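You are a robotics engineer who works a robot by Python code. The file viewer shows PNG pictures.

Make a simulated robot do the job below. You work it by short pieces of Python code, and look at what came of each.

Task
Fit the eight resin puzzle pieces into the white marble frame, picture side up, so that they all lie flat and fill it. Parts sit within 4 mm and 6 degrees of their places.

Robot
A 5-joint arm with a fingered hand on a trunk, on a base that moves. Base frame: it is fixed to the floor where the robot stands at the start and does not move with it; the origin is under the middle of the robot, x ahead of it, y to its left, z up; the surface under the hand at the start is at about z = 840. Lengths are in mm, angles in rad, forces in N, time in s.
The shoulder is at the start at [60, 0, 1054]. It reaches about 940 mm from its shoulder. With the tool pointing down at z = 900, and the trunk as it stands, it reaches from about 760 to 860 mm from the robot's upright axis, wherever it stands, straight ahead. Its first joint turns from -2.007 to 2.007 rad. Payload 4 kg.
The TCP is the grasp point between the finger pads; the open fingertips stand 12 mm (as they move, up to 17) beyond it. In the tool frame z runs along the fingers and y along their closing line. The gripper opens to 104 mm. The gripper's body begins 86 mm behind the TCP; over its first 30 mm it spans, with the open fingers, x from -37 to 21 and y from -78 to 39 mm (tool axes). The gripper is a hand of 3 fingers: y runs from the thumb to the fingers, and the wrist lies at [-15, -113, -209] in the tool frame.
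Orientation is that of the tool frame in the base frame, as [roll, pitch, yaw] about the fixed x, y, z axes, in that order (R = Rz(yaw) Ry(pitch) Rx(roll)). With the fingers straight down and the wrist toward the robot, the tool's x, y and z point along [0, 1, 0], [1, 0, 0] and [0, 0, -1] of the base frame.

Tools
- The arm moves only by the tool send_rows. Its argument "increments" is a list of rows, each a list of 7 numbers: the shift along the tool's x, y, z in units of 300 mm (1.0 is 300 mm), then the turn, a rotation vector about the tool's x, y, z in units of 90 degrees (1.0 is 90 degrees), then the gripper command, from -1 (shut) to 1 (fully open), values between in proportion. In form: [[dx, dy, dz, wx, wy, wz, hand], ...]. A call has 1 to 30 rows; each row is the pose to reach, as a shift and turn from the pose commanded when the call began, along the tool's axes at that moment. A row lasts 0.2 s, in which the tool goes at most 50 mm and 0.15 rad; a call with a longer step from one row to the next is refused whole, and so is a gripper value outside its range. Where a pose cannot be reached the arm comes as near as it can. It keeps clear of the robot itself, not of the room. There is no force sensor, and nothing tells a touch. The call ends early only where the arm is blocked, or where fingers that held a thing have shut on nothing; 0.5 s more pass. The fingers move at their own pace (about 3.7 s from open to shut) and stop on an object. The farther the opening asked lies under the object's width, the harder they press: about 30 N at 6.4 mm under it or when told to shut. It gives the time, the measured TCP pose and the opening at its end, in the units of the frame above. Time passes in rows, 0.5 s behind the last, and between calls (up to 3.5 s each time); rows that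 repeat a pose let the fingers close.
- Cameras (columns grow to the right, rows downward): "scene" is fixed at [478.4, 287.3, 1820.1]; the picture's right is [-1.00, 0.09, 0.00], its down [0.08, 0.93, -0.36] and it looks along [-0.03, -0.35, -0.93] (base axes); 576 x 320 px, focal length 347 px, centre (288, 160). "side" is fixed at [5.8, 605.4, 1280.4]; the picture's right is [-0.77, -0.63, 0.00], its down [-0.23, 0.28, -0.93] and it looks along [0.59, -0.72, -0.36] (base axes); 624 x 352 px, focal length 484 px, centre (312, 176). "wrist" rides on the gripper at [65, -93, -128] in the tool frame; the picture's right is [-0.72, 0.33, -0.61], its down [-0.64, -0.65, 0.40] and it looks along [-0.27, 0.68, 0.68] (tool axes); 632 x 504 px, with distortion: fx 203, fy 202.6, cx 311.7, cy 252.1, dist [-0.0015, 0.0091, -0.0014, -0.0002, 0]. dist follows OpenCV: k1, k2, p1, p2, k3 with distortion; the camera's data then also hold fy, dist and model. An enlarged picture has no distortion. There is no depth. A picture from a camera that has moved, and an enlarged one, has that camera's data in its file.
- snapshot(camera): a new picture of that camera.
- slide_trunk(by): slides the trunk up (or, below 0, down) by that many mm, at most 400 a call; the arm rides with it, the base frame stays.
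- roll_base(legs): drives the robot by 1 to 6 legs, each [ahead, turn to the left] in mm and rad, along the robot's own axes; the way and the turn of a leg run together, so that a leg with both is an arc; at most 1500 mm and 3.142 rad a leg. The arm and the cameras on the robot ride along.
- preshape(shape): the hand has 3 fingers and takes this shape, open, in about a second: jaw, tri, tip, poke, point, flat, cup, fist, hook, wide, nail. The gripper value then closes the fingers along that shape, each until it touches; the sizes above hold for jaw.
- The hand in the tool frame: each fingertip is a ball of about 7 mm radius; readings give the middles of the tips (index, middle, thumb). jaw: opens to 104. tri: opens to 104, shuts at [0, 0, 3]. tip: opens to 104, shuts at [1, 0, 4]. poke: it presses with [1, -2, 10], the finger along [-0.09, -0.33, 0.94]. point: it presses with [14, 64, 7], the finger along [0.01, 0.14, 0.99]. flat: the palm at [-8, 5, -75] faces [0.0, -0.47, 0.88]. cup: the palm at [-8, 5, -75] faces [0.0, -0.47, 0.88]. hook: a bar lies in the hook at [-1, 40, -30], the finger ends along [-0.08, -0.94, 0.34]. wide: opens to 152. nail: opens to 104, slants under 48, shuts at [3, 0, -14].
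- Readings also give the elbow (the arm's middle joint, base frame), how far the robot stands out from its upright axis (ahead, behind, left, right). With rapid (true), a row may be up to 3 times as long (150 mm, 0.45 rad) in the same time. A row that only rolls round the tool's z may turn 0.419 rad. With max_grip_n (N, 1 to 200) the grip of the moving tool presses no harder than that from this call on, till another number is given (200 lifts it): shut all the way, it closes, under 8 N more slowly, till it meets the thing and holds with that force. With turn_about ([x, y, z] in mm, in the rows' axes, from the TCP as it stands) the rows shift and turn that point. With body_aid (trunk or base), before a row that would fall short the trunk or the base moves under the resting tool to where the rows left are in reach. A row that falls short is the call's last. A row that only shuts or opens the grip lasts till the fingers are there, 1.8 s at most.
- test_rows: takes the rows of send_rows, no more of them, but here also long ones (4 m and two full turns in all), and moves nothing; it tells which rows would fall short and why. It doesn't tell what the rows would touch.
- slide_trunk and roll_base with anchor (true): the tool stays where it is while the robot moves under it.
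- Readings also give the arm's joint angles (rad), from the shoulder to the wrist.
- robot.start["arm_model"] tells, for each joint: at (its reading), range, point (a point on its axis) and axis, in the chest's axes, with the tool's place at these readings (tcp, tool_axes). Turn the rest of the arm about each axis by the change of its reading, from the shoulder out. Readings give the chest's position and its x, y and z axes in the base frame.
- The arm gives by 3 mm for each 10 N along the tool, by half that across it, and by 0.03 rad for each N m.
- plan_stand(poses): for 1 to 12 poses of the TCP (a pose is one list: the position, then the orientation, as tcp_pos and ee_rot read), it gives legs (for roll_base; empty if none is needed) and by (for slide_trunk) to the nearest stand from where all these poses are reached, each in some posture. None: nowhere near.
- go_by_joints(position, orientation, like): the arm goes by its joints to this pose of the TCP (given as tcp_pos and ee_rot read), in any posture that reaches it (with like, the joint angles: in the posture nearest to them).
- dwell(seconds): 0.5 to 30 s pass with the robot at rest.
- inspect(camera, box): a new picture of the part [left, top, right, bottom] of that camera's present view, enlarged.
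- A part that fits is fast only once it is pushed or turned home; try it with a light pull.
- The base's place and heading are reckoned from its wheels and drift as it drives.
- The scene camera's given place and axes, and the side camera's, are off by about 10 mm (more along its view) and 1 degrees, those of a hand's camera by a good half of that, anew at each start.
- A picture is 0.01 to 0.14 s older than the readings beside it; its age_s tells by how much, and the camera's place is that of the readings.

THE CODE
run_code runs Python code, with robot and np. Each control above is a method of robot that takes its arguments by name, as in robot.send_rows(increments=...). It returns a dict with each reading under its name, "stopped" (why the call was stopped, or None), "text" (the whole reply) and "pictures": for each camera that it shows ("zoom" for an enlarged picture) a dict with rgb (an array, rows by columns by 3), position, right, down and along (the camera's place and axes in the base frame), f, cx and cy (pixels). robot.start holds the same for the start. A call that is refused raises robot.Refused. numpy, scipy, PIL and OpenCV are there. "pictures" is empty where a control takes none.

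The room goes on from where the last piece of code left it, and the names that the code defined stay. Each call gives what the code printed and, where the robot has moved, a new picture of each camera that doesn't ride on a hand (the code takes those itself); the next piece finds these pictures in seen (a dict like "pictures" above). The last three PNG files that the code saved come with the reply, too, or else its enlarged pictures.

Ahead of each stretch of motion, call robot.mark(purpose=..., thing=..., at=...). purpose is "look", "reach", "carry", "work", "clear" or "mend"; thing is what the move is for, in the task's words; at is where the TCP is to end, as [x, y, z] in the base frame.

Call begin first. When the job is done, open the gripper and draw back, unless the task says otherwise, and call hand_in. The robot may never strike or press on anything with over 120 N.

Request:
begin()

```text
The code runs in /workdir/runs/start0.
t: 0.0
tcp_pos: [581.4, -342.2, 1020.1]
ee_rot: [-3.14, 0.002, 0.967]
gripper_width: 103.8
shape: jaw
fingertips: [[5.8, 58.2, 3.2], [-10.9, 59.3, 4.4], [-0.4, -58.0, 2.5]]
joint angles: [0.606, 0.424, 0.0, 1.592, 0.0, 0.478, -0.003]
elbow: [200.4, -99.9, 1347.0]
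trunk travel left (down, up): [-567.0, 423.0]
robot x, y, heading: [-1.7, -2.9, -0.0]
stands out: [644.0, 286.0, 326.0, 402.0]
chest position: [0.1, 0.1, 1054.2]
chest axes: [[1.0, 0.0, 0.0], [0.0, 1.0, 0.0], [0.0, 0.0, 1.0]]
at 0 s; pictures: scene, side
```

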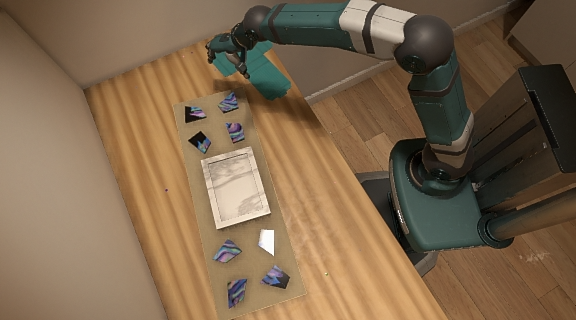

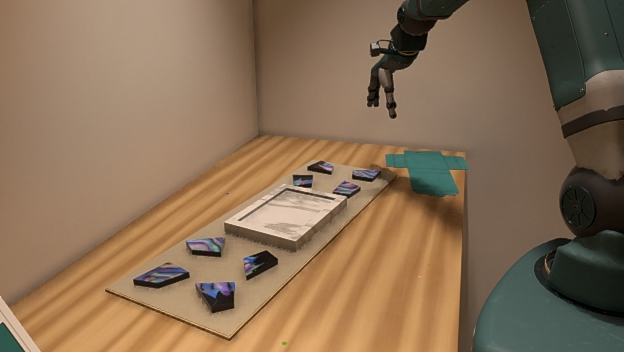

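```python
import json
print({k:v for k,v in robot.start.items() if k not in('pictures','text')})
for c,p in robot.start['pictures'].items():
    print(c,{k:v for k,v in p.items() if k!='rgb'})
r=robot.inspect(camera='scene',box=[165,80,275,160])
print(r['text'])
z1=r['pictures']['zoom']
print({k:v for k,v in z1.items() if k!='rgb'},z1['rgb'].shape)
r=robot.inspect(camera='scene',box=[185,140,295,235]); z2=r['pictures']['zoom']
r=robot.inspect(camera='scene',box=[200,220,310,320]); z3=r['pictures']['zoom']
```

```text
{'stopped': None, 't': 0.0, 'tcp_pos': [581.4, -342.2, 1020.1], 'ee_rot': [-3.14, 0.002, 0.967], 'gripper_width': 103.8, 'shape': 'jaw', 'fingertips': [[5.8, 58.2, 3.2], [-10.9, 59.3, 4.4], [-0.4, -58.0, 2.5]], 'joint angles': [0.606, 0.424, 0.0, 1.592, 0.0, 0.478, -0.003], 'elbow': [200.4, -99.9, 1347.0], 'trunk travel left (down, up)': [-567.0, 423.0], 'robot x, y, heading': [-1.7, -2.9, -0.0], 'stands out': [644.0, 286.0, 326.0, 402.0], 'chest position': [0.1, 0.1, 1054.2], 'chest axes': [[1.0, 0.0, 0.0], [0.0, 1.0, 0.0], [0.0, 0.0, 1.0]], 'arm_model': {'at': [0.60511, 0.42481, 0.0, 1.59226, 0.0, 0.47892, -0.00401], 'range': [[-1.95477, 1.95477], [-0.31416, 2.70526], [0.0, 0.0], [0.03491, 2.56563], [0.0, 0.0], [-2.00713, 2.00713], [-3.00197, 3.00197]], 'point': [[60.0, 0.0, -99.9], [60.0, 0.0, 0.1], [94.5, -23.9, 92.8], [203.0, -98.9, 293.9], [300.5, -166.3, 278.6], [479.4, -290.0, 174.6], [514.0, -314.0, 118.7]], 'axis': [[0.0, 0.0, -1.0], [0.5688, 0.8225, 0.0], [0.0, 0.0, 0.0], [0.5688, 0.8225, 0.0], [0.0, 0.0, 0.0], [0.5688, 0.8225, 0.0], [0.495, -0.3423, -0.7987]], 'slides': [False, False, False, False, False, False, False], 'tcp': [581.2, -342.2, -34.7], 'tool_axes': [[0.5661, 0.8243, -0.0025], [0.8243, -0.5661, -0.0001], [-0.0014, -0.002, -1.0]]}}
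scene {'position': array([ 478.4,  287.3, 1820.1]), 'right': array([-0.996 ,  0.0892,  0.    ]), 'down': array([ 0.0834,  0.9311, -0.3551]), 'along': array([-0.0317, -0.3537, -0.9348]), 'f': 347.2, 'cx': 288.0, 'cy': 160.0, 'age_s': 0.048}
wrist {'position': array([ 543.3, -236.2, 1147.7]), 'right': array([-0.1356, -0.7755,  0.6165]), 'down': array([-0.9016, -0.1614, -0.4013]), 'along': array([ 0.4108, -0.6103, -0.6774]), 'f': 203.0, 'cx': 311.7, 'cy': 252.1, 'fy': 202.6, 'dist': array([-0.0015,  0.0091, -0.0014, -0.0002,  0.    ]), 'model': 'radial', 'age_s': 0.049}
side {'position': array([   5.8,  605.4, 1280.4]), 'right': array([-0.7741, -0.633 ,  0.    ]), 'down': array([-0.2259,  0.2763, -0.9342]), 'along': array([ 0.5913, -0.7232, -0.3569]), 'f': 483.6, 'cx': 312.0, 'cy': 176.0, 'age_s': 0.046}
4.00 times; it has an f, cx and cy of its own
{'position': array([ 478.4,  287.3, 1820.1]), 'right': array([-0.996 ,  0.0892,  0.    ]), 'down': array([ 0.0834,  0.9311, -0.3551]), 'along': array([-0.0317, -0.3537, -0.9348]), 'f': 1388.6, 'cx': 560.0, 'cy': 320.0, 'age_s': 0.048} (320, 576, 3)
at 0 s; pictures: 002_zoom.png, 003_zoom.png, 004_zoom.png
```

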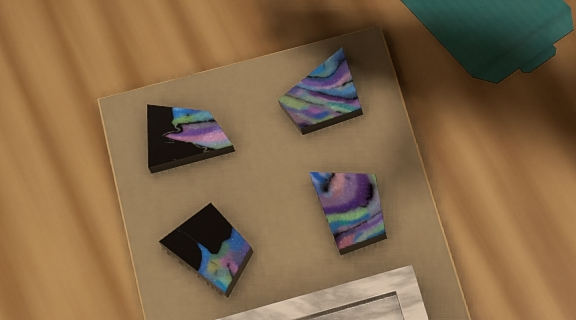

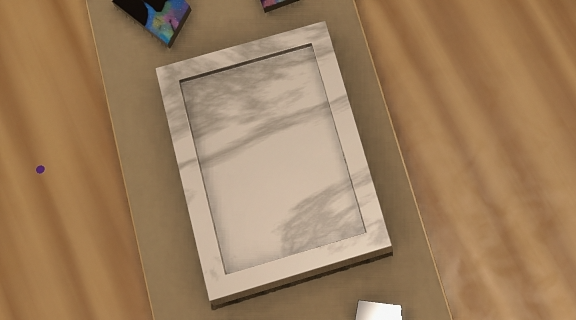

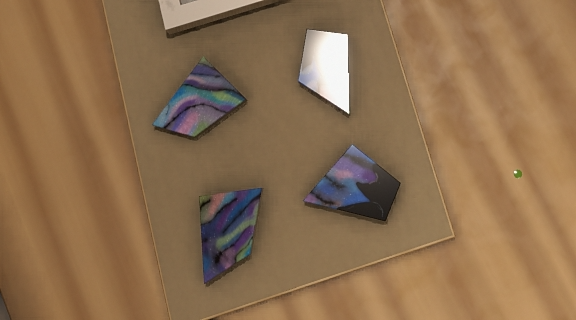

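```python
from PIL import Image
import cv2
def save(name,a,scale=1):
    im=Image.fromarray(np.ascontiguousarray(a).astype(np.uint8))
    if scale!=1: im=im.resize((int(im.width*scale),int(im.height*scale)),Image.LANCZOS)
    im.save(name)
def zoom(cam,cx,cy,k=6):
    W,H={'scene':(576,320),'side':(624,352),'wrist':(632,504)}[cam]
    w,h=W/k,H/k
    r=robot.inspect(camera=cam,box=[cx-w/2,cy-h/2,cx+w/2,cy+h/2])
    return r['pictures']['zoom']
s1=zoom('side',210,275,3.2); s2=zoom('side',285,215,4); s3=zoom('side',335,180,5)
w0=robot.snapshot(camera='wrist')['pictures']['wrist']
save('a.png',np.vstack([s1['rgb'],s2['rgb'],s3['rgb']]),1.5)
save('b.png',w0['rgb'],2)
```

```text
at 0 s; pictures: a.png, b.png
```

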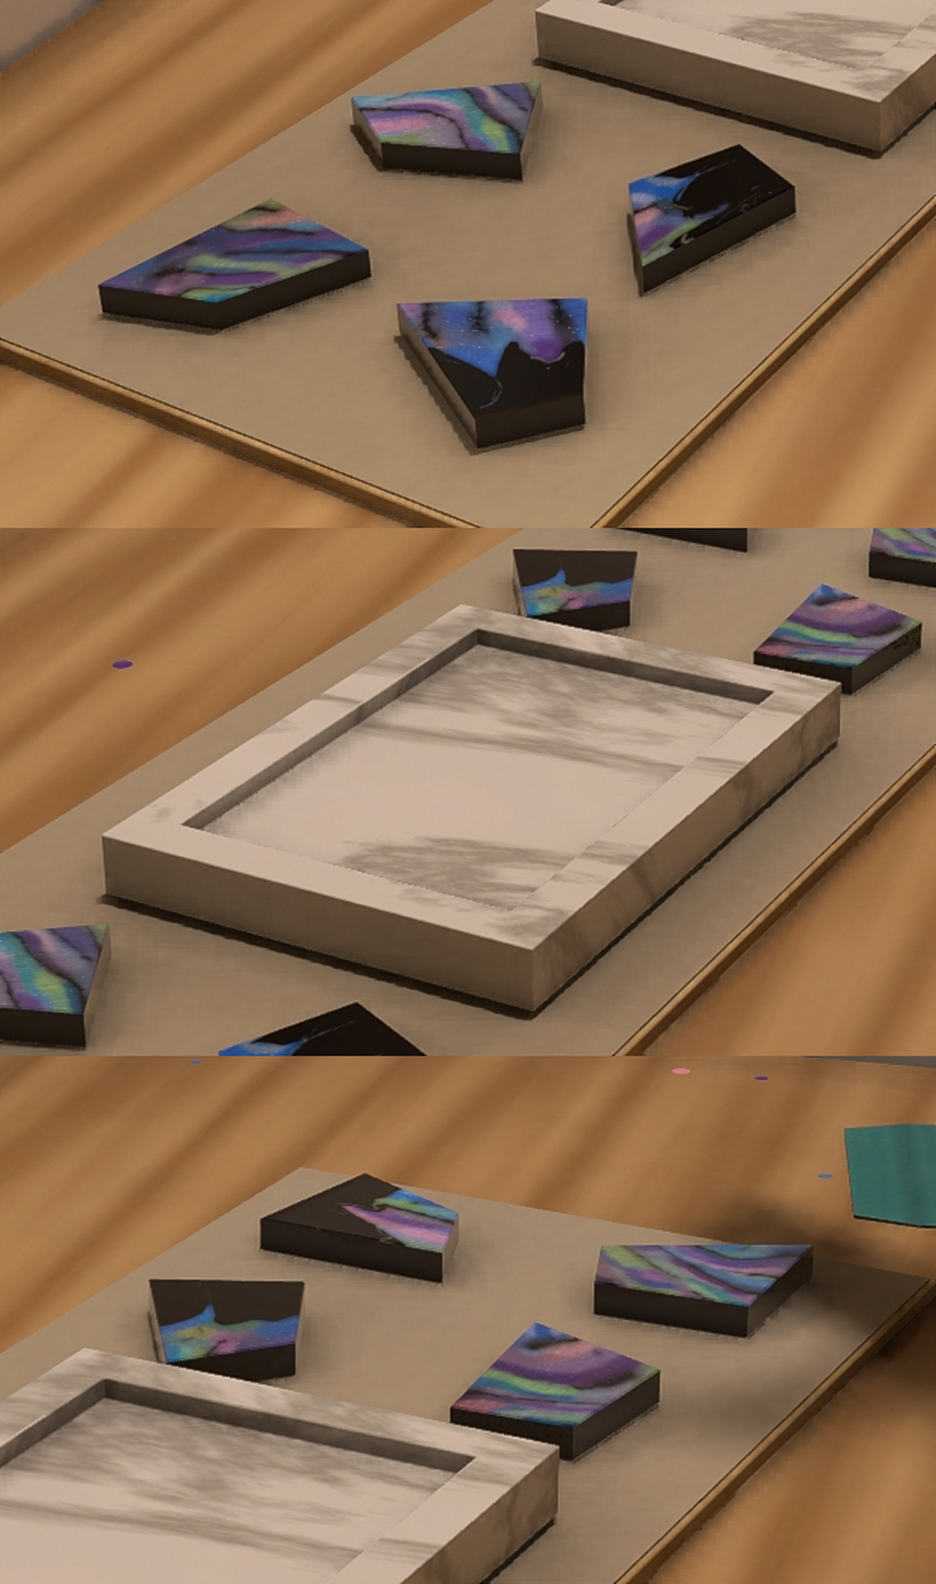

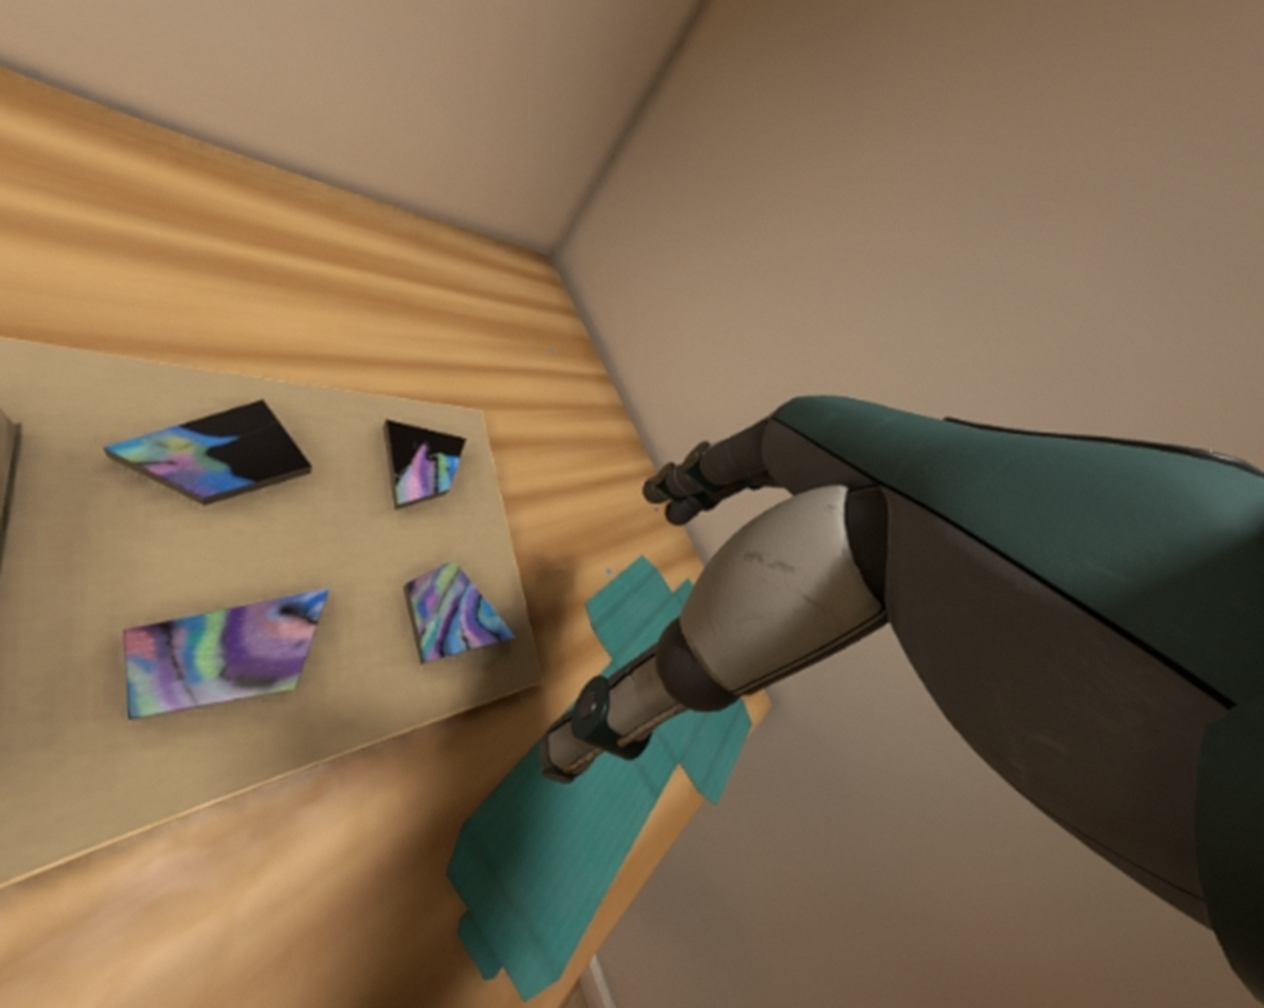

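```python
Z={}
Z['A']=zoom('scene',214,112); Z['B']=zoom('scene',217,140); Z['F1']=zoom('scene',230,165); Z['F2']=zoom('scene',242,212); Z['C']=zoom('scene',245,247); Z['D']=zoom('scene',257,287)
for k,v in Z.items(): print(k,v['f'],v['cx'],v['cy'])
save('a.png',np.vstack([Z['A']['rgb'],Z['B']['rgb']]),2)
save('b.png',np.vstack([Z['F1']['rgb'],Z['F2']['rgb']]),2)
save('c.png',np.vstack([Z['C']['rgb'],Z['D']['rgb']]),2)
```

```text
A 2080.3 731.4 447.6
B 2080.3 713.5 279.9
F1 2080.3 635.6 130.0
F2 2080.3 563.7 -151.6
C 2080.3 545.7 -361.3
D 2080.3 473.8 -601.0
at 0 s; pictures: a.png, b.png, c.png
```

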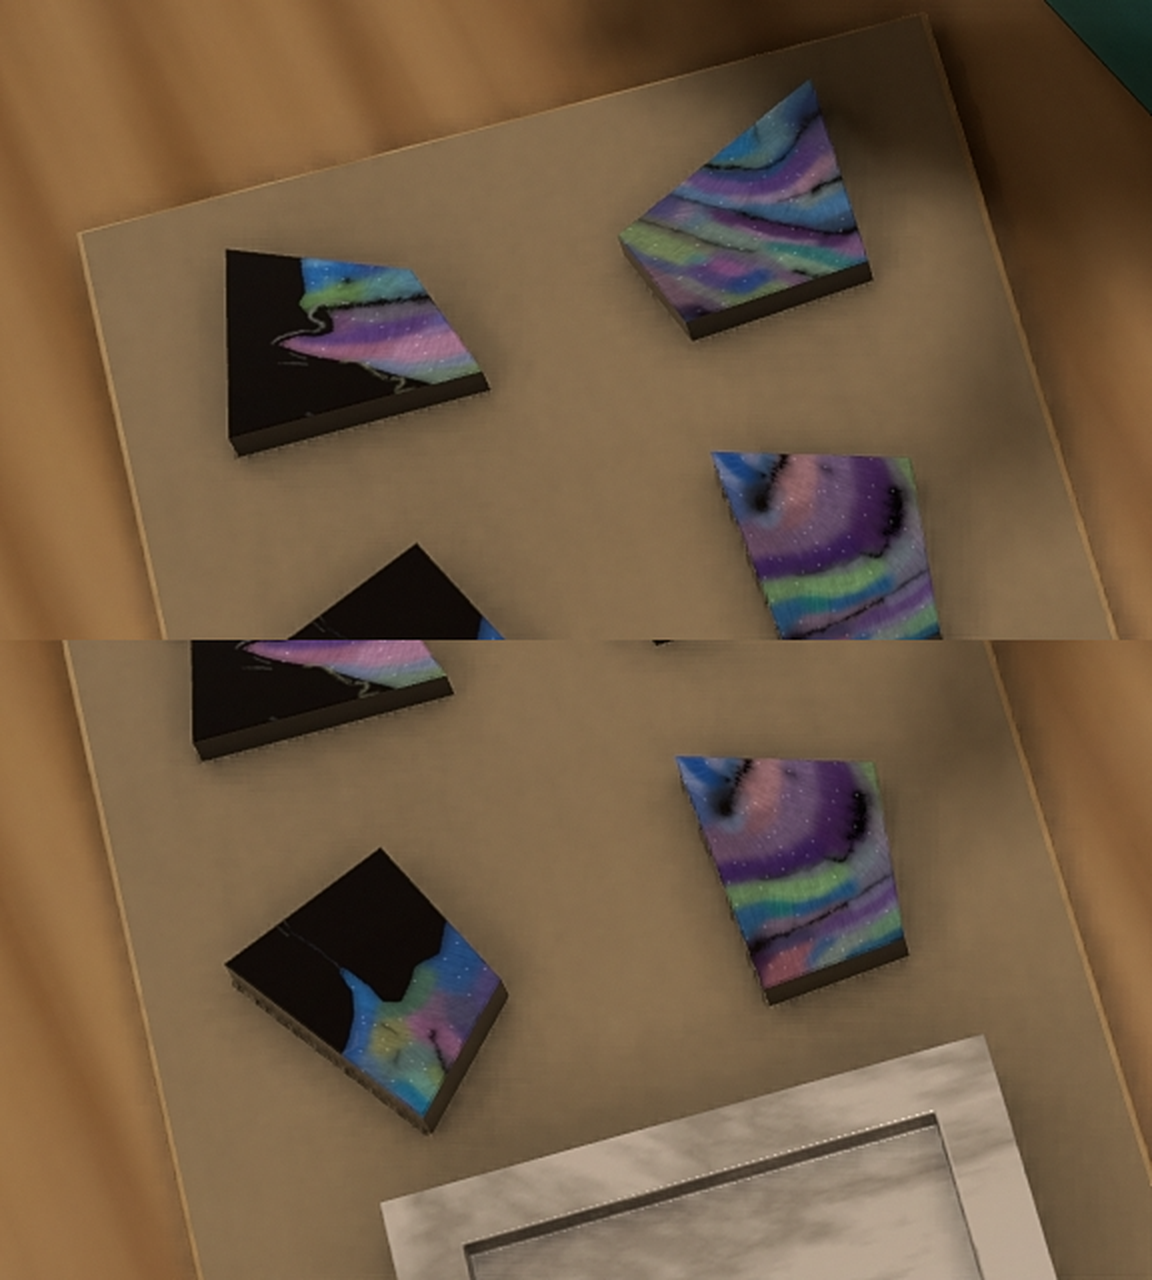

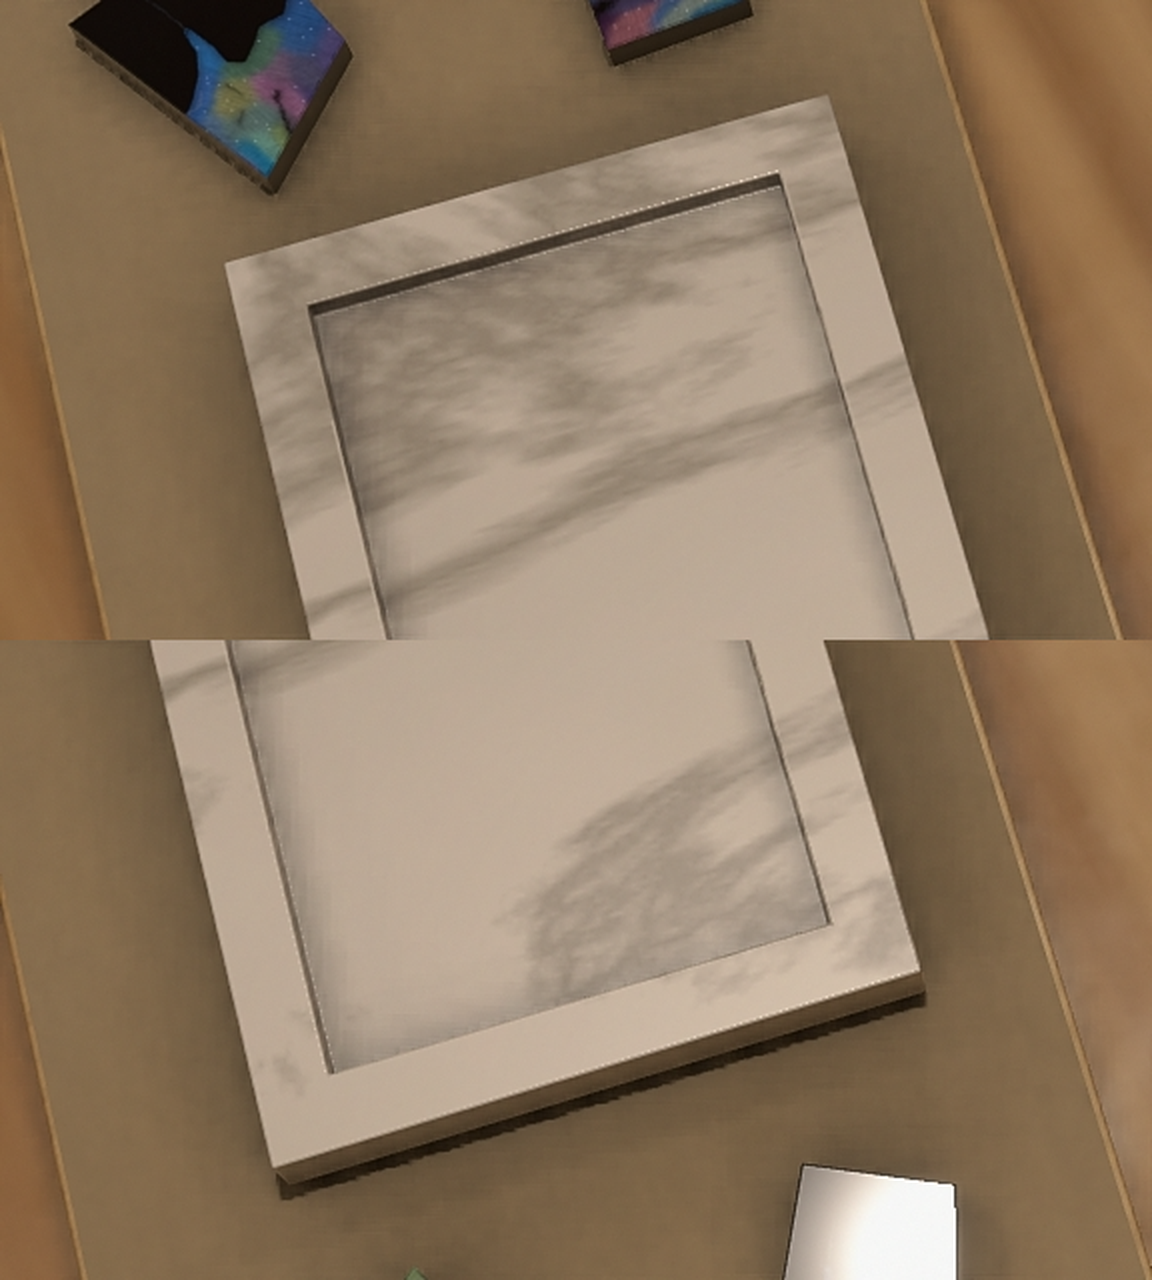

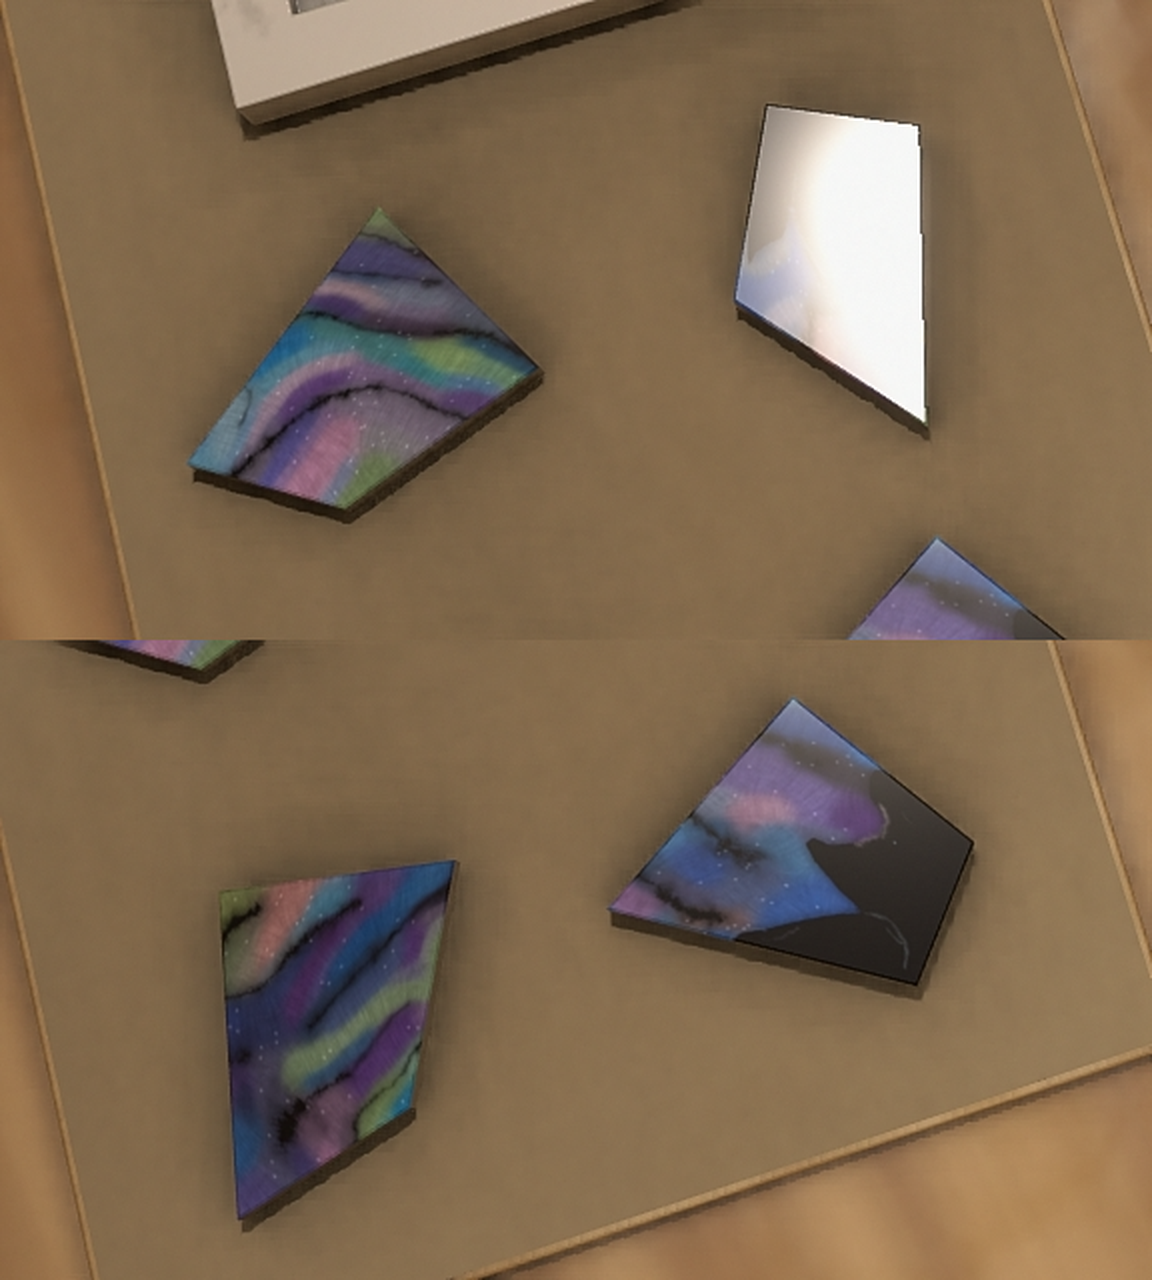

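```python
Z['sA']=zoom('side',340,178); Z['sF1']=zoom('side',305,205); Z['sF2']=zoom('side',265,230); Z['sC']=zoom('side',232,256); Z['sD']=zoom('side',185,285)
save('a.png',np.vstack([Z['sA']['rgb'],Z['sF1']['rgb']]),2)
save('b.png',np.vstack([Z['sF2']['rgb'],Z['sC']['rgb']]),2)
Z['w0']=zoom('wrist',155,275,2.7)
print({k:v for k,v in Z['w0'].items() if k!='rgb'})
c=np.zeros((352+504,632,3),np.uint8); c[:352,:624]=Z['sD']['rgb']; c[352:]=Z['w0']['rgb']
save('c.png',c,2)
```

```text
{'position': array([ 543.3, -236.2, 1147.7]), 'right': array([-0.1356, -0.7755,  0.6165]), 'down': array([-0.9016, -0.1614, -0.4013]), 'along': array([ 0.4108, -0.6103, -0.6774]), 'f': 547.3, 'cx': 729.0, 'cy': 189.7, 'age_s': 0.049}
at 0 s; pictures: a.png, b.png, c.png
```

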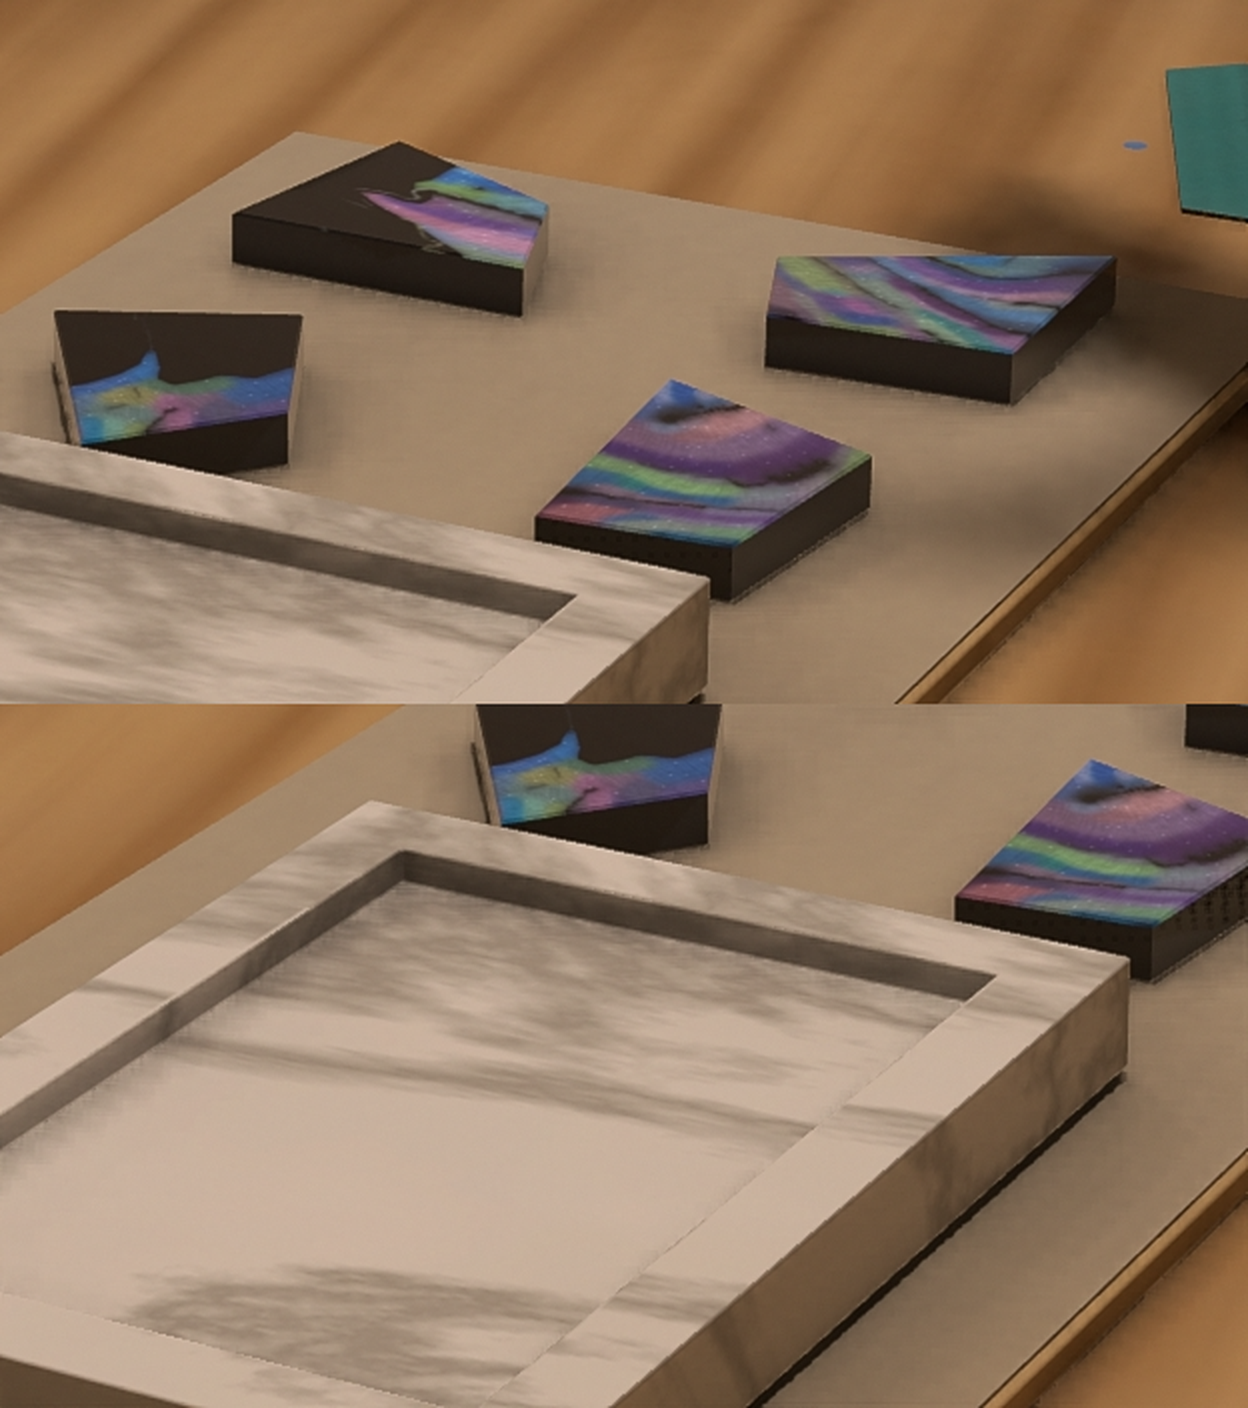

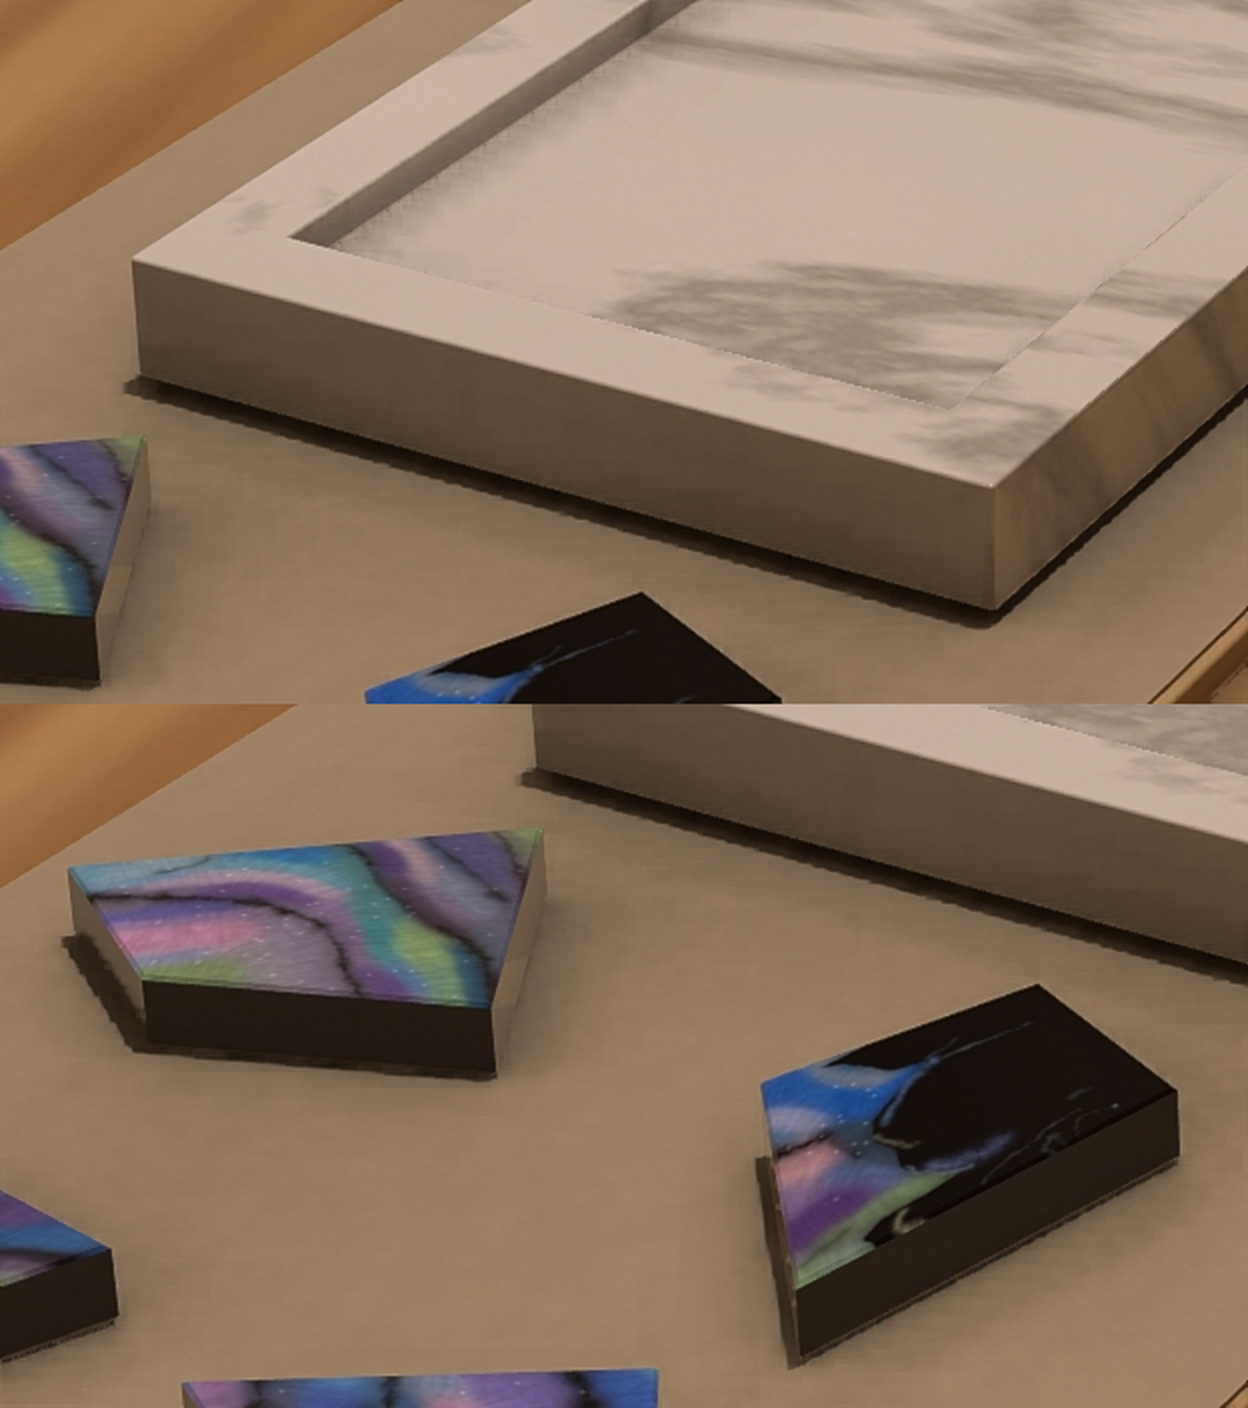

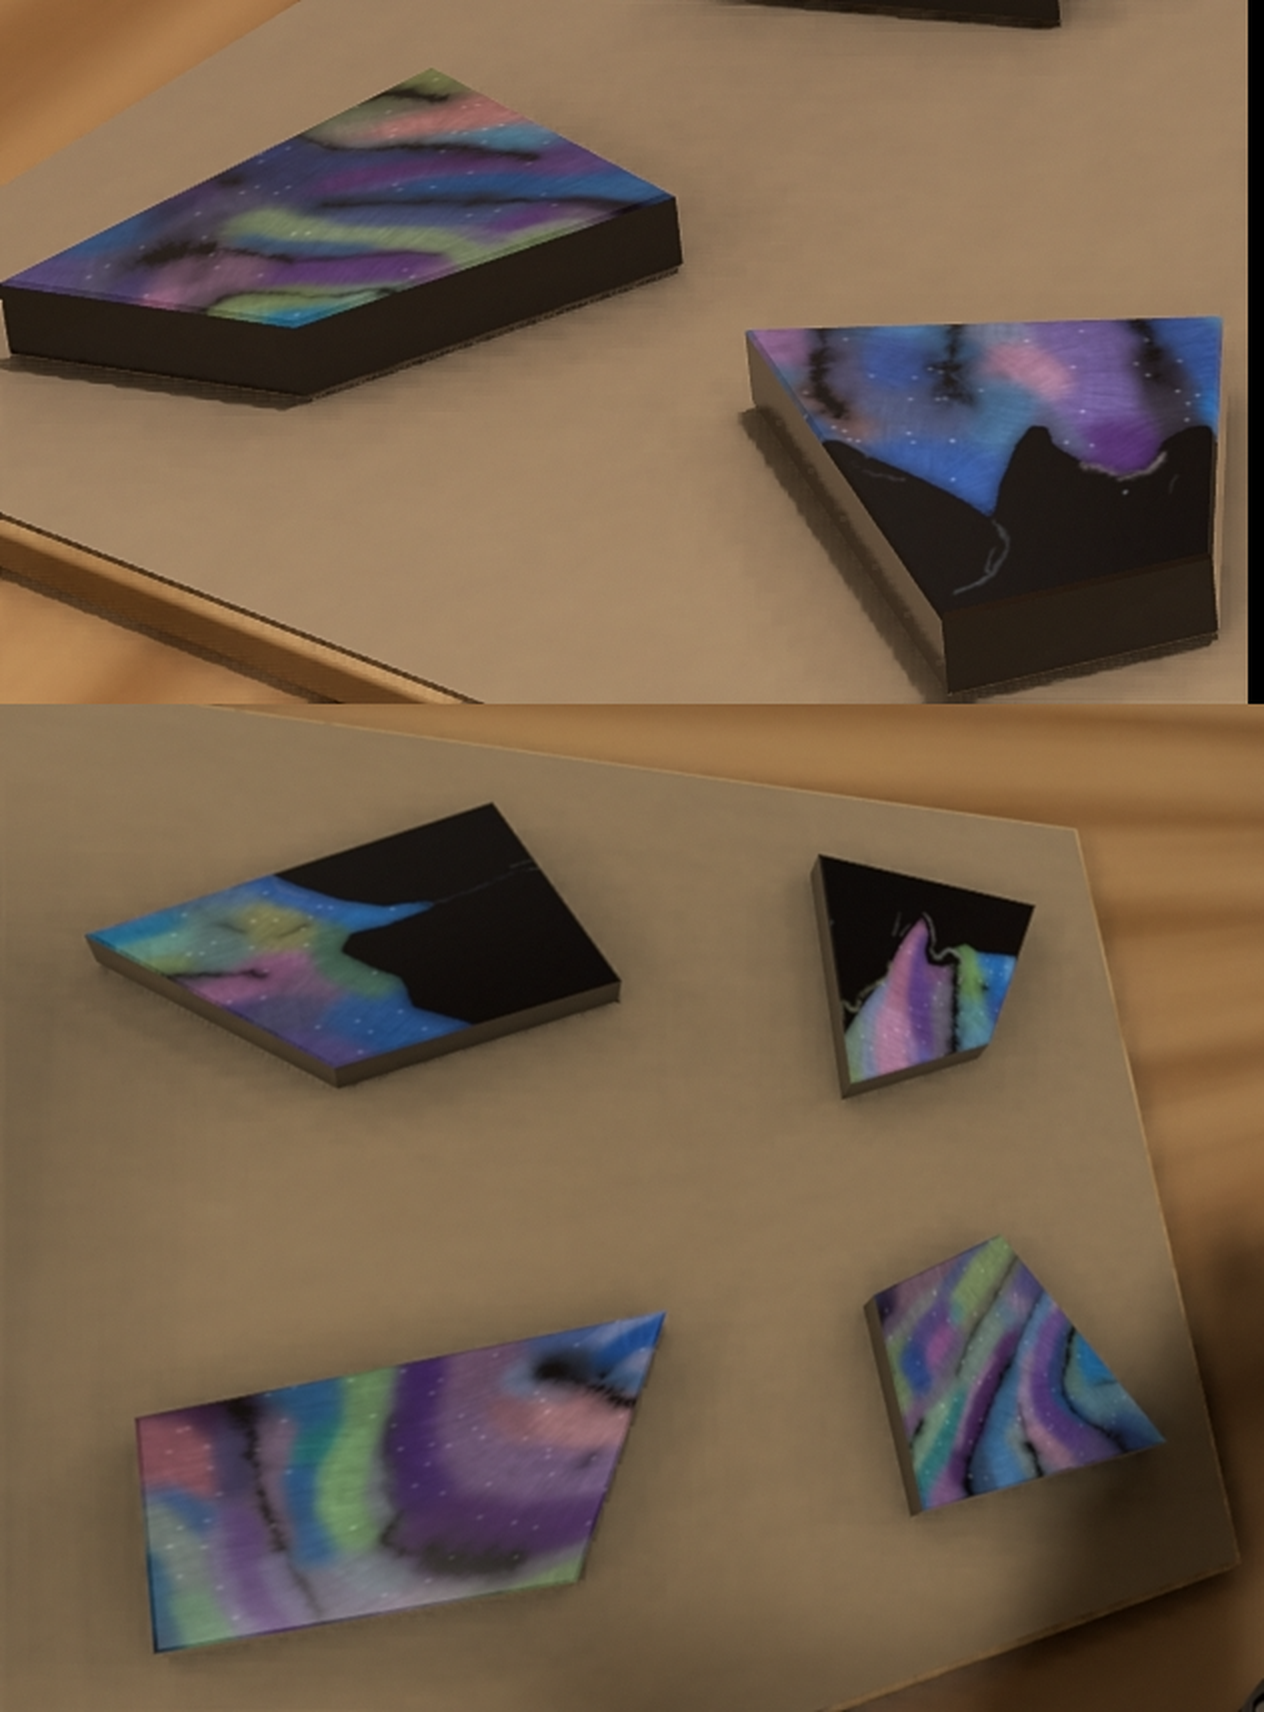

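```python
from scipy.spatial.transform import Rotation as Rot
from scipy.optimize import least_squares
np.set_printoptions(precision=2,suppress=True,linewidth=160)
obs=[] # (view,cam,name,level,u,v)
def add(view,cam,name,lev,pts,dy=0):
    for i,p in enumerate(pts):
        if p is not None: obs.append((view,cam,(name,i),lev,p[0]/2,(p[1]-dy)/2))
add('A','scene',1,'t',[(226,249),(412,269),(485,372),(229,437)])
add('A','scene',1,'b',[None,None,(491,389),(238,457)])
add('sA','side',1,'t',[(400,141),(549,205),(524,268),(233,214)])
add('sA','side',1,'b',[None,None,(523,316),(233,261)])
add('w0','wrist',1,'t',[(1035,906),(988,1043),(848,1084),(819,854)],704)
add('A','scene',2,'t',[(810,79),(867,261),(688,322),(618,236)])
add('sA','side',2,'t',[(1117,256),(1013,354),(766,318),(778,257)])
add('sA','side',2,'b',[None,(1012,404),(766,367),None])
add('w0','wrist',2,'t',[(1166,1441),(921,1511),(874,1296),(1000,1235)],704)
add('B','scene',3,'t',[(381,848),(503,980),(425,1118),(225,964)],640)
add('sA','side',3,'t',[(303,315),(289,414),(81,446),(54,310)])
add('w0','wrist',3,'t',[(621,981),(335,1068),(85,936),(493,802)],704)
add('B','scene',4,'t',[(676,756),(874,762),(904,938),(764,989)],640)
add('sA','side',4,'t',[(671,379),(872,456),(733,547),(535,516)])
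add('w0','wrist',4,'t',[(666,1312),(581,1580),(154,1652),(136,1418)],704)
add('C','scene',5,'t',[(379,206),(541,369),(345,509),(189,464)])
add('sC','side',5,'t',[(544,827),(492,1007),(143,980),(67,867)],704)
add('sC','side',5,'b',[None,(496,1073),(147,1045),None],704)
add('C','scene',6,'t',[(765,103),(921,124),(928,426),(734,301)])
add('sC','side',6,'t',[(1038,984),(1177,1090),(797,1290),(761,1084)],704)
add('sC','side',6,'b',[None,(1179,1155),(801,1358),None],704)
add('D','scene',7,'t',[(219,891),(458,860),(413,1108),(238,1220)],640)
add('sD','side',7,'t',[(432,67),(676,196),(298,328),(0,286)])
add('sD','side',7,'b',[None,(682,264),(307,397),(10,353)])
add('D','scene',8,'t',[(794,698),(974,843),(917,985),(608,909)],640)
add('sD','side',8,'t',[(1223,317),(1212,555),(943,617),(745,331)])
add('F1','scene','o','f',[(225,263),(828,95)]); add('F2','scene','o','f',[None,None,(920,970),(273,1168)],640)
add('F1','scene','i','f',[(307,304),(781,172)]); add('F2','scene','i','f',[None,None,(831,923),(329,1075)],640)
add('sF1','side','o','f',[(369,800),(1130,958)],704); add('sF2','side','o','f',[None,None,(993,487),(132,259)])
add('sF1','side','i','f',[(403,850),(999,975)],704); add('sF2','side','i','f',[None,None,(948,408),(288,237)])
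add('sF1','side','i','r',[(404,880)],704); add('sF2','side','o','b',[None,None,(995,611),(140,375)])
add('A','scene','m','b',[(79,234),(925,13)]); add('sA','side','m','b',[(297,131)]); add('w0','wrist','m','b',[(1077,829),(1240,1563)],704)
def camR(p):
    M=np.array([p['right'],p['down'],p['along']]).T
    U,_,Vt=np.linalg.svd(M); return U@Vt
def bp(p,u,v,z,c=np.zeros(6)):
    R=Rot.from_rotvec(c[3:]).as_matrix()@camR(p); o=np.array(p['position'])+c[:3]
    d=R@np.array([(u-p['cx'])/p['f'],(v-p['cy'])/p['f'],1]); return o+d*(z-o[2])/d[2]
def pj(p,X,c=np.zeros(6)):
    R=Rot.from_rotvec(c[3:]).as_matrix()@camR(p); o=np.array(p['position'])+c[:3]
    q=(np.asarray(X)-o)@R; return np.stack([p['cx']+p['f']*q[...,0]/q[...,2],p['cy']+p['f']*q[...,1]/q[...,2]],-1)
names=sorted({o[2] for o in obs},key=str)
x0=[]
for n in names:
    o=[o for o in obs if o[2]==n and o[1]=='scene'][0]; x0+=list(bp(Z[o[0]],o[4],o[5],855)[:2])
cams=['scene','side','wrist']
x0=np.r_[np.zeros(18),845,10,20,14,x0]
def res(x):
    C={c:x[6*i:6*i+6] for i,c in enumerate(cams)}
    L={'b':x[18],'t':x[18]+x[19],'f':x[18]+x[20],'r':x[18]+x[21]}
    P=dict(zip(names,x[22:].reshape(-1,2)))
    r=[]
    for v,c,n,l,u,w in obs: r+=list((pj(Z[v],np.r_[P[n],L[l]],C[c])-[u,w])/0.6)
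    for c,s in zip(cams,[1,1,.6]): r+=list(C[c][:3]/(8*s))+list(C[c][3:]/(0.012*s))
    return np.array(r)
S=least_squares(res,x0,x_scale='jac'); x=S.x
print(np.sqrt(np.mean(S.fun[:-18]**2))*.6); 
for i,c in enumerate(cams): print(c,x[6*i:6*i+3],np.degrees(x[6*i+3:6*i+6]))
print(x[18:22]); cov=np.linalg.inv(S.jac.T@S.jac); print('sd',np.sqrt(np.diag(cov))[18:26])
P=dict(zip(names,x[22:].reshape(-1,2)))
poly={k:np.array([P[(k,i)] for i in range(4)]) for k in [1,2,3,4,5,6,7,8,'o','i']}
def area(q): return 0.5*np.sum(q[:,0]*np.roll(q[:,1],-1)-q[:,1]*np.roll(q[:,0],-1))
def info(q):
    e=np.roll(q,-1,0)-q; l=np.linalg.norm(e,axis=1)
    a=[np.degrees(np.arccos(-e[i]@e[i-1]/l[i]/l[i-1])) for i in range(4)]
    return l,np.array(a),np.degrees(np.arctan2(e[:,1],e[:,0]))
for k,q in poly.items(): print(k,q.mean(0),*info(q),round(area(q)))
print(sum(area(poly[k]) for k in range(1,9)))
CAM={c:x[6*i:6*i+6].copy() for i,c in enumerate(cams)}; LV=x[18:22].copy()
```

```text
0.4440068553214836
scene [-0.51 -2.63  9.11] [-1.34  0.26 -0.78]
side [ 1.76 -5.03  1.61] [0.44 0.15 0.37]
wrist [-0.45  2.76 -3.86] [ 0.25 -0.11  0.07]
[852.11  10.4   21.22  15.14]
sd [5.06 0.11 0.2  0.3  4.4  4.16 4.07 4.09]
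1 [ 715.6  -297.72] [50.65 37.92 68.05 57.52] [ 75.69 132.6   71.53  80.18] [166.81 119.41  10.94 -88.88] -2635
2 [ 606.47 -319.79] [60.48 50.89 33.55 69.34] [ 62.85  93.27 105.69  98.2 ] [ 102.57   15.84  -58.47 -140.27] -2688
3 [ 695.11 -195.38] [51.2  42.19 70.07 49.9 ] [ 90.32 114.7   74.8   80.18] [ 126.58   61.27  -43.92 -143.74] -2704
4 [ 586.   -217.59] [52.08 52.77 38.1  72.74] [ 66.56 102.87 100.8   89.77] [172.71  95.58  16.38 -73.85] -2725
5 [626.72 145.91] [53.39 52.18 37.66 69.68] [ 81.37  79.33 128.55  70.74] [ 131.17   30.5   -20.94 -130.2 ] -2607
6 [517.61 123.95] [36.46 67.79 52.66 45.24] [ 89.47 100.24  55.7  114.6 ] [ 166.31   86.55  -37.76 -103.16] -2299
7 [606.17 248.35] [52.41 50.86 42.52 66.96] [ 89.54  74.85 129.98  65.62] [-178.8    76.05   26.04  -88.34] -2583
8 [497.17 226.32] [50.43 32.03 69.5  60.22] [ 94.42 104.59 100.1   60.88] [ 136.63   61.22  -18.68 -137.79] -2610
o [597.15 -38.19] [154.8  213.94 154.76 214.13] [90.09 89.89 90.18 89.83] [-168.61  101.29   11.47  -78.7 ] -33129
i [596.96 -38.16] [120.48 180.07 120.18 180.29] [89.99 89.92 90.19 89.91] [-168.72  101.19   11.38  -78.71] -21681
-20851.667688779777
at 0 s; pictures: none, as the robot has not moved
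```

```python
def R2(a): return np.array([[np.cos(a),-np.sin(a)],[np.sin(a),np.cos(a)]])
def cent(q):
    n=np.roll(q,-1,0); c=q[:,0]*n[:,1]-q[:,1]*n[:,0]; return ((q+n)*c[:,None]).sum(0)/(3*c.sum())
def nrm(q,i):
    e=q[(i+1)%4]-q[i]; e=e/np.linalg.norm(e); return np.array([-e[1],e[0]])  # outward for clockwise
pairs=[((6,1),(1,2)),((1,0),(8,0)),((8,2),(3,2)),((4,1),(5,1)),((5,3),(2,3)),((2,1),(7,1)),((6,2),(4,0)),((1,1),(5,2)),((8,3),(2,0)),((3,1),(7,2))]
# frame coords: u across (120), v along (180); black side at +u
walls=[((6,0),(1,0)),((1,3),(1,0)),((8,1),(1,0)),((3,3),(1,0)),((4,2),(-1,0)),((5,0),(-1,0)),((2,2),(-1,0)),((7,0),(-1,0)),((6,3),(0,1)),((4,3),(0,1)),((3,0),(0,-1)),((7,3),(0,-1))]
def layout(poly,W,H):
    loc={k:poly[k]-cent(poly[k]) for k in range(1,9)}
    init={6:(30,67),1:(30,22),8:(30,-22),3:(30,-67),4:(-30,67),5:(-30,22),2:(-30,-22),7:(-30,-67)}
    y0=[]
    for k in range(1,9):
        (kk,e),n=[w for w in walls if w[0][0]==k][0]; m=nrm(loc[k],e)
        y0+=[*init[k],np.arctan2(n[1],n[0])-np.arctan2(m[1],m[0])]
    def Q(y): return {k:loc[k]@R2(y[3*k-1]).T+y[3*k-3:3*k-1] for k in range(1,9)}
    def rs(y):
        q=Q(y); r=[]
        for (a,i),(b,j) in pairs:
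            n=nrm(q[a],i); t=np.array([n[1],-n[0]])
            r+=[(q[b][(j+1)%4]-q[a][i])@n-y[24],(q[b][j]-q[a][(i+1)%4])@n-y[24],0.3*((q[b][j]+q[b][(j+1)%4]-q[a][i])-q[a][(i+1)%4])@t/2]
        for (a,i),n in walls:
            h=W/2 if n[0] else H/2
            r+=[h-q[a][i]@n-y[25],h-q[a][(i+1)%4]@n-y[25]]
        return np.array(r)
    s=least_squares(rs,np.r_[y0,1,1]); print('gaps',s.x[24:],'rms',np.sqrt(np.mean(s.fun**2)),abs(s.fun).max())
    return loc,s.x[:24].reshape(8,3),Q(s.x)
loc,LAY,QL=layout(poly,120.33,180.18)
fa=np.radians(11.3); fc=poly['i'].mean(0)
wrap=lambda a:(a+np.pi)%(2*np.pi)-np.pi
for k in range(1,9): print(k,cent(poly[k]),LAY[k-1,:2],'turn A',np.degrees(wrap(LAY[k-1,2]+fa)).round(1),'turn B',np.degrees(wrap(LAY[k-1,2]+fa+np.pi)).round(1))
sc=5; img=np.full((200*sc,140*sc,3),220,np.uint8)
uu,vv=np.meshgrid((np.arange(140*sc)+.5)/sc-70,100-(np.arange(200*sc)+.5)/sc)
src={1:'A',2:'A',3:'B',4:'B',5:'C',6:'sC',7:'D',8:'D'}
for k in range(1,9):
    w=(np.stack([uu,vv],-1)-LAY[k-1,:2])@R2(LAY[k-1,2])+cent(poly[k])
    X=np.concatenate([w,np.full(uu.shape+(1,),LV[0]+LV[1])],-1)
    m=pj(Z[src[k]],X,CAM['side' if k==6 else 'scene']).astype(np.float32)-.5
    t=cv2.remap(Z[src[k]]['rgb'],m[...,0],m[...,1],cv2.INTER_LINEAR)
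    mk=np.zeros(uu.shape,np.uint8); cv2.fillPoly(mk,[np.c_[(QL[k][:,0]+70)*sc,(100-QL[k][:,1])*sc].astype(np.int32)],1)
    img[mk>0]=t[mk>0]; cv2.putText(img,str(k),(int((LAY[k-1,0]+70)*sc),int((100-LAY[k-1,1])*sc)),0,1.2,(255,255,255),2)
cv2.rectangle(img,(10*sc-1,10*sc),(130*sc+1,190*sc),(255,0,0),1)
save('a.png',img)
```

```text
gaps [0.58 0.86] rms 0.1541714128405619 0.3381547101216756
1 [ 717.87 -296.21] [32.66 25.11] turn A 10.0 turn B -170.0
2 [ 604.52 -321.98] [-26.86 -19.91] turn A 159.8 turn B -20.2
3 [ 696.68 -195.29] [ 30.13 -65.69] turn A 64.9 turn B -115.1
4 [ 587.35 -218.86] [-26.65  68.74] turn A 84.9 turn B -95.1
5 [626.05 143.58] [-31.4  22.8] turn A -30.1 turn B 149.9
6 [516.65 125.58] [30.01 66.77] turn A 114.8 turn B -65.2
7 [607.39 246.93] [-31.84 -67.8 ] turn A -80.2 turn B 99.8
8 [500.17 225.68] [ 26.89 -22.87] turn A -140.0 turn B 40.0
at 0 s; pictures: a.png
```

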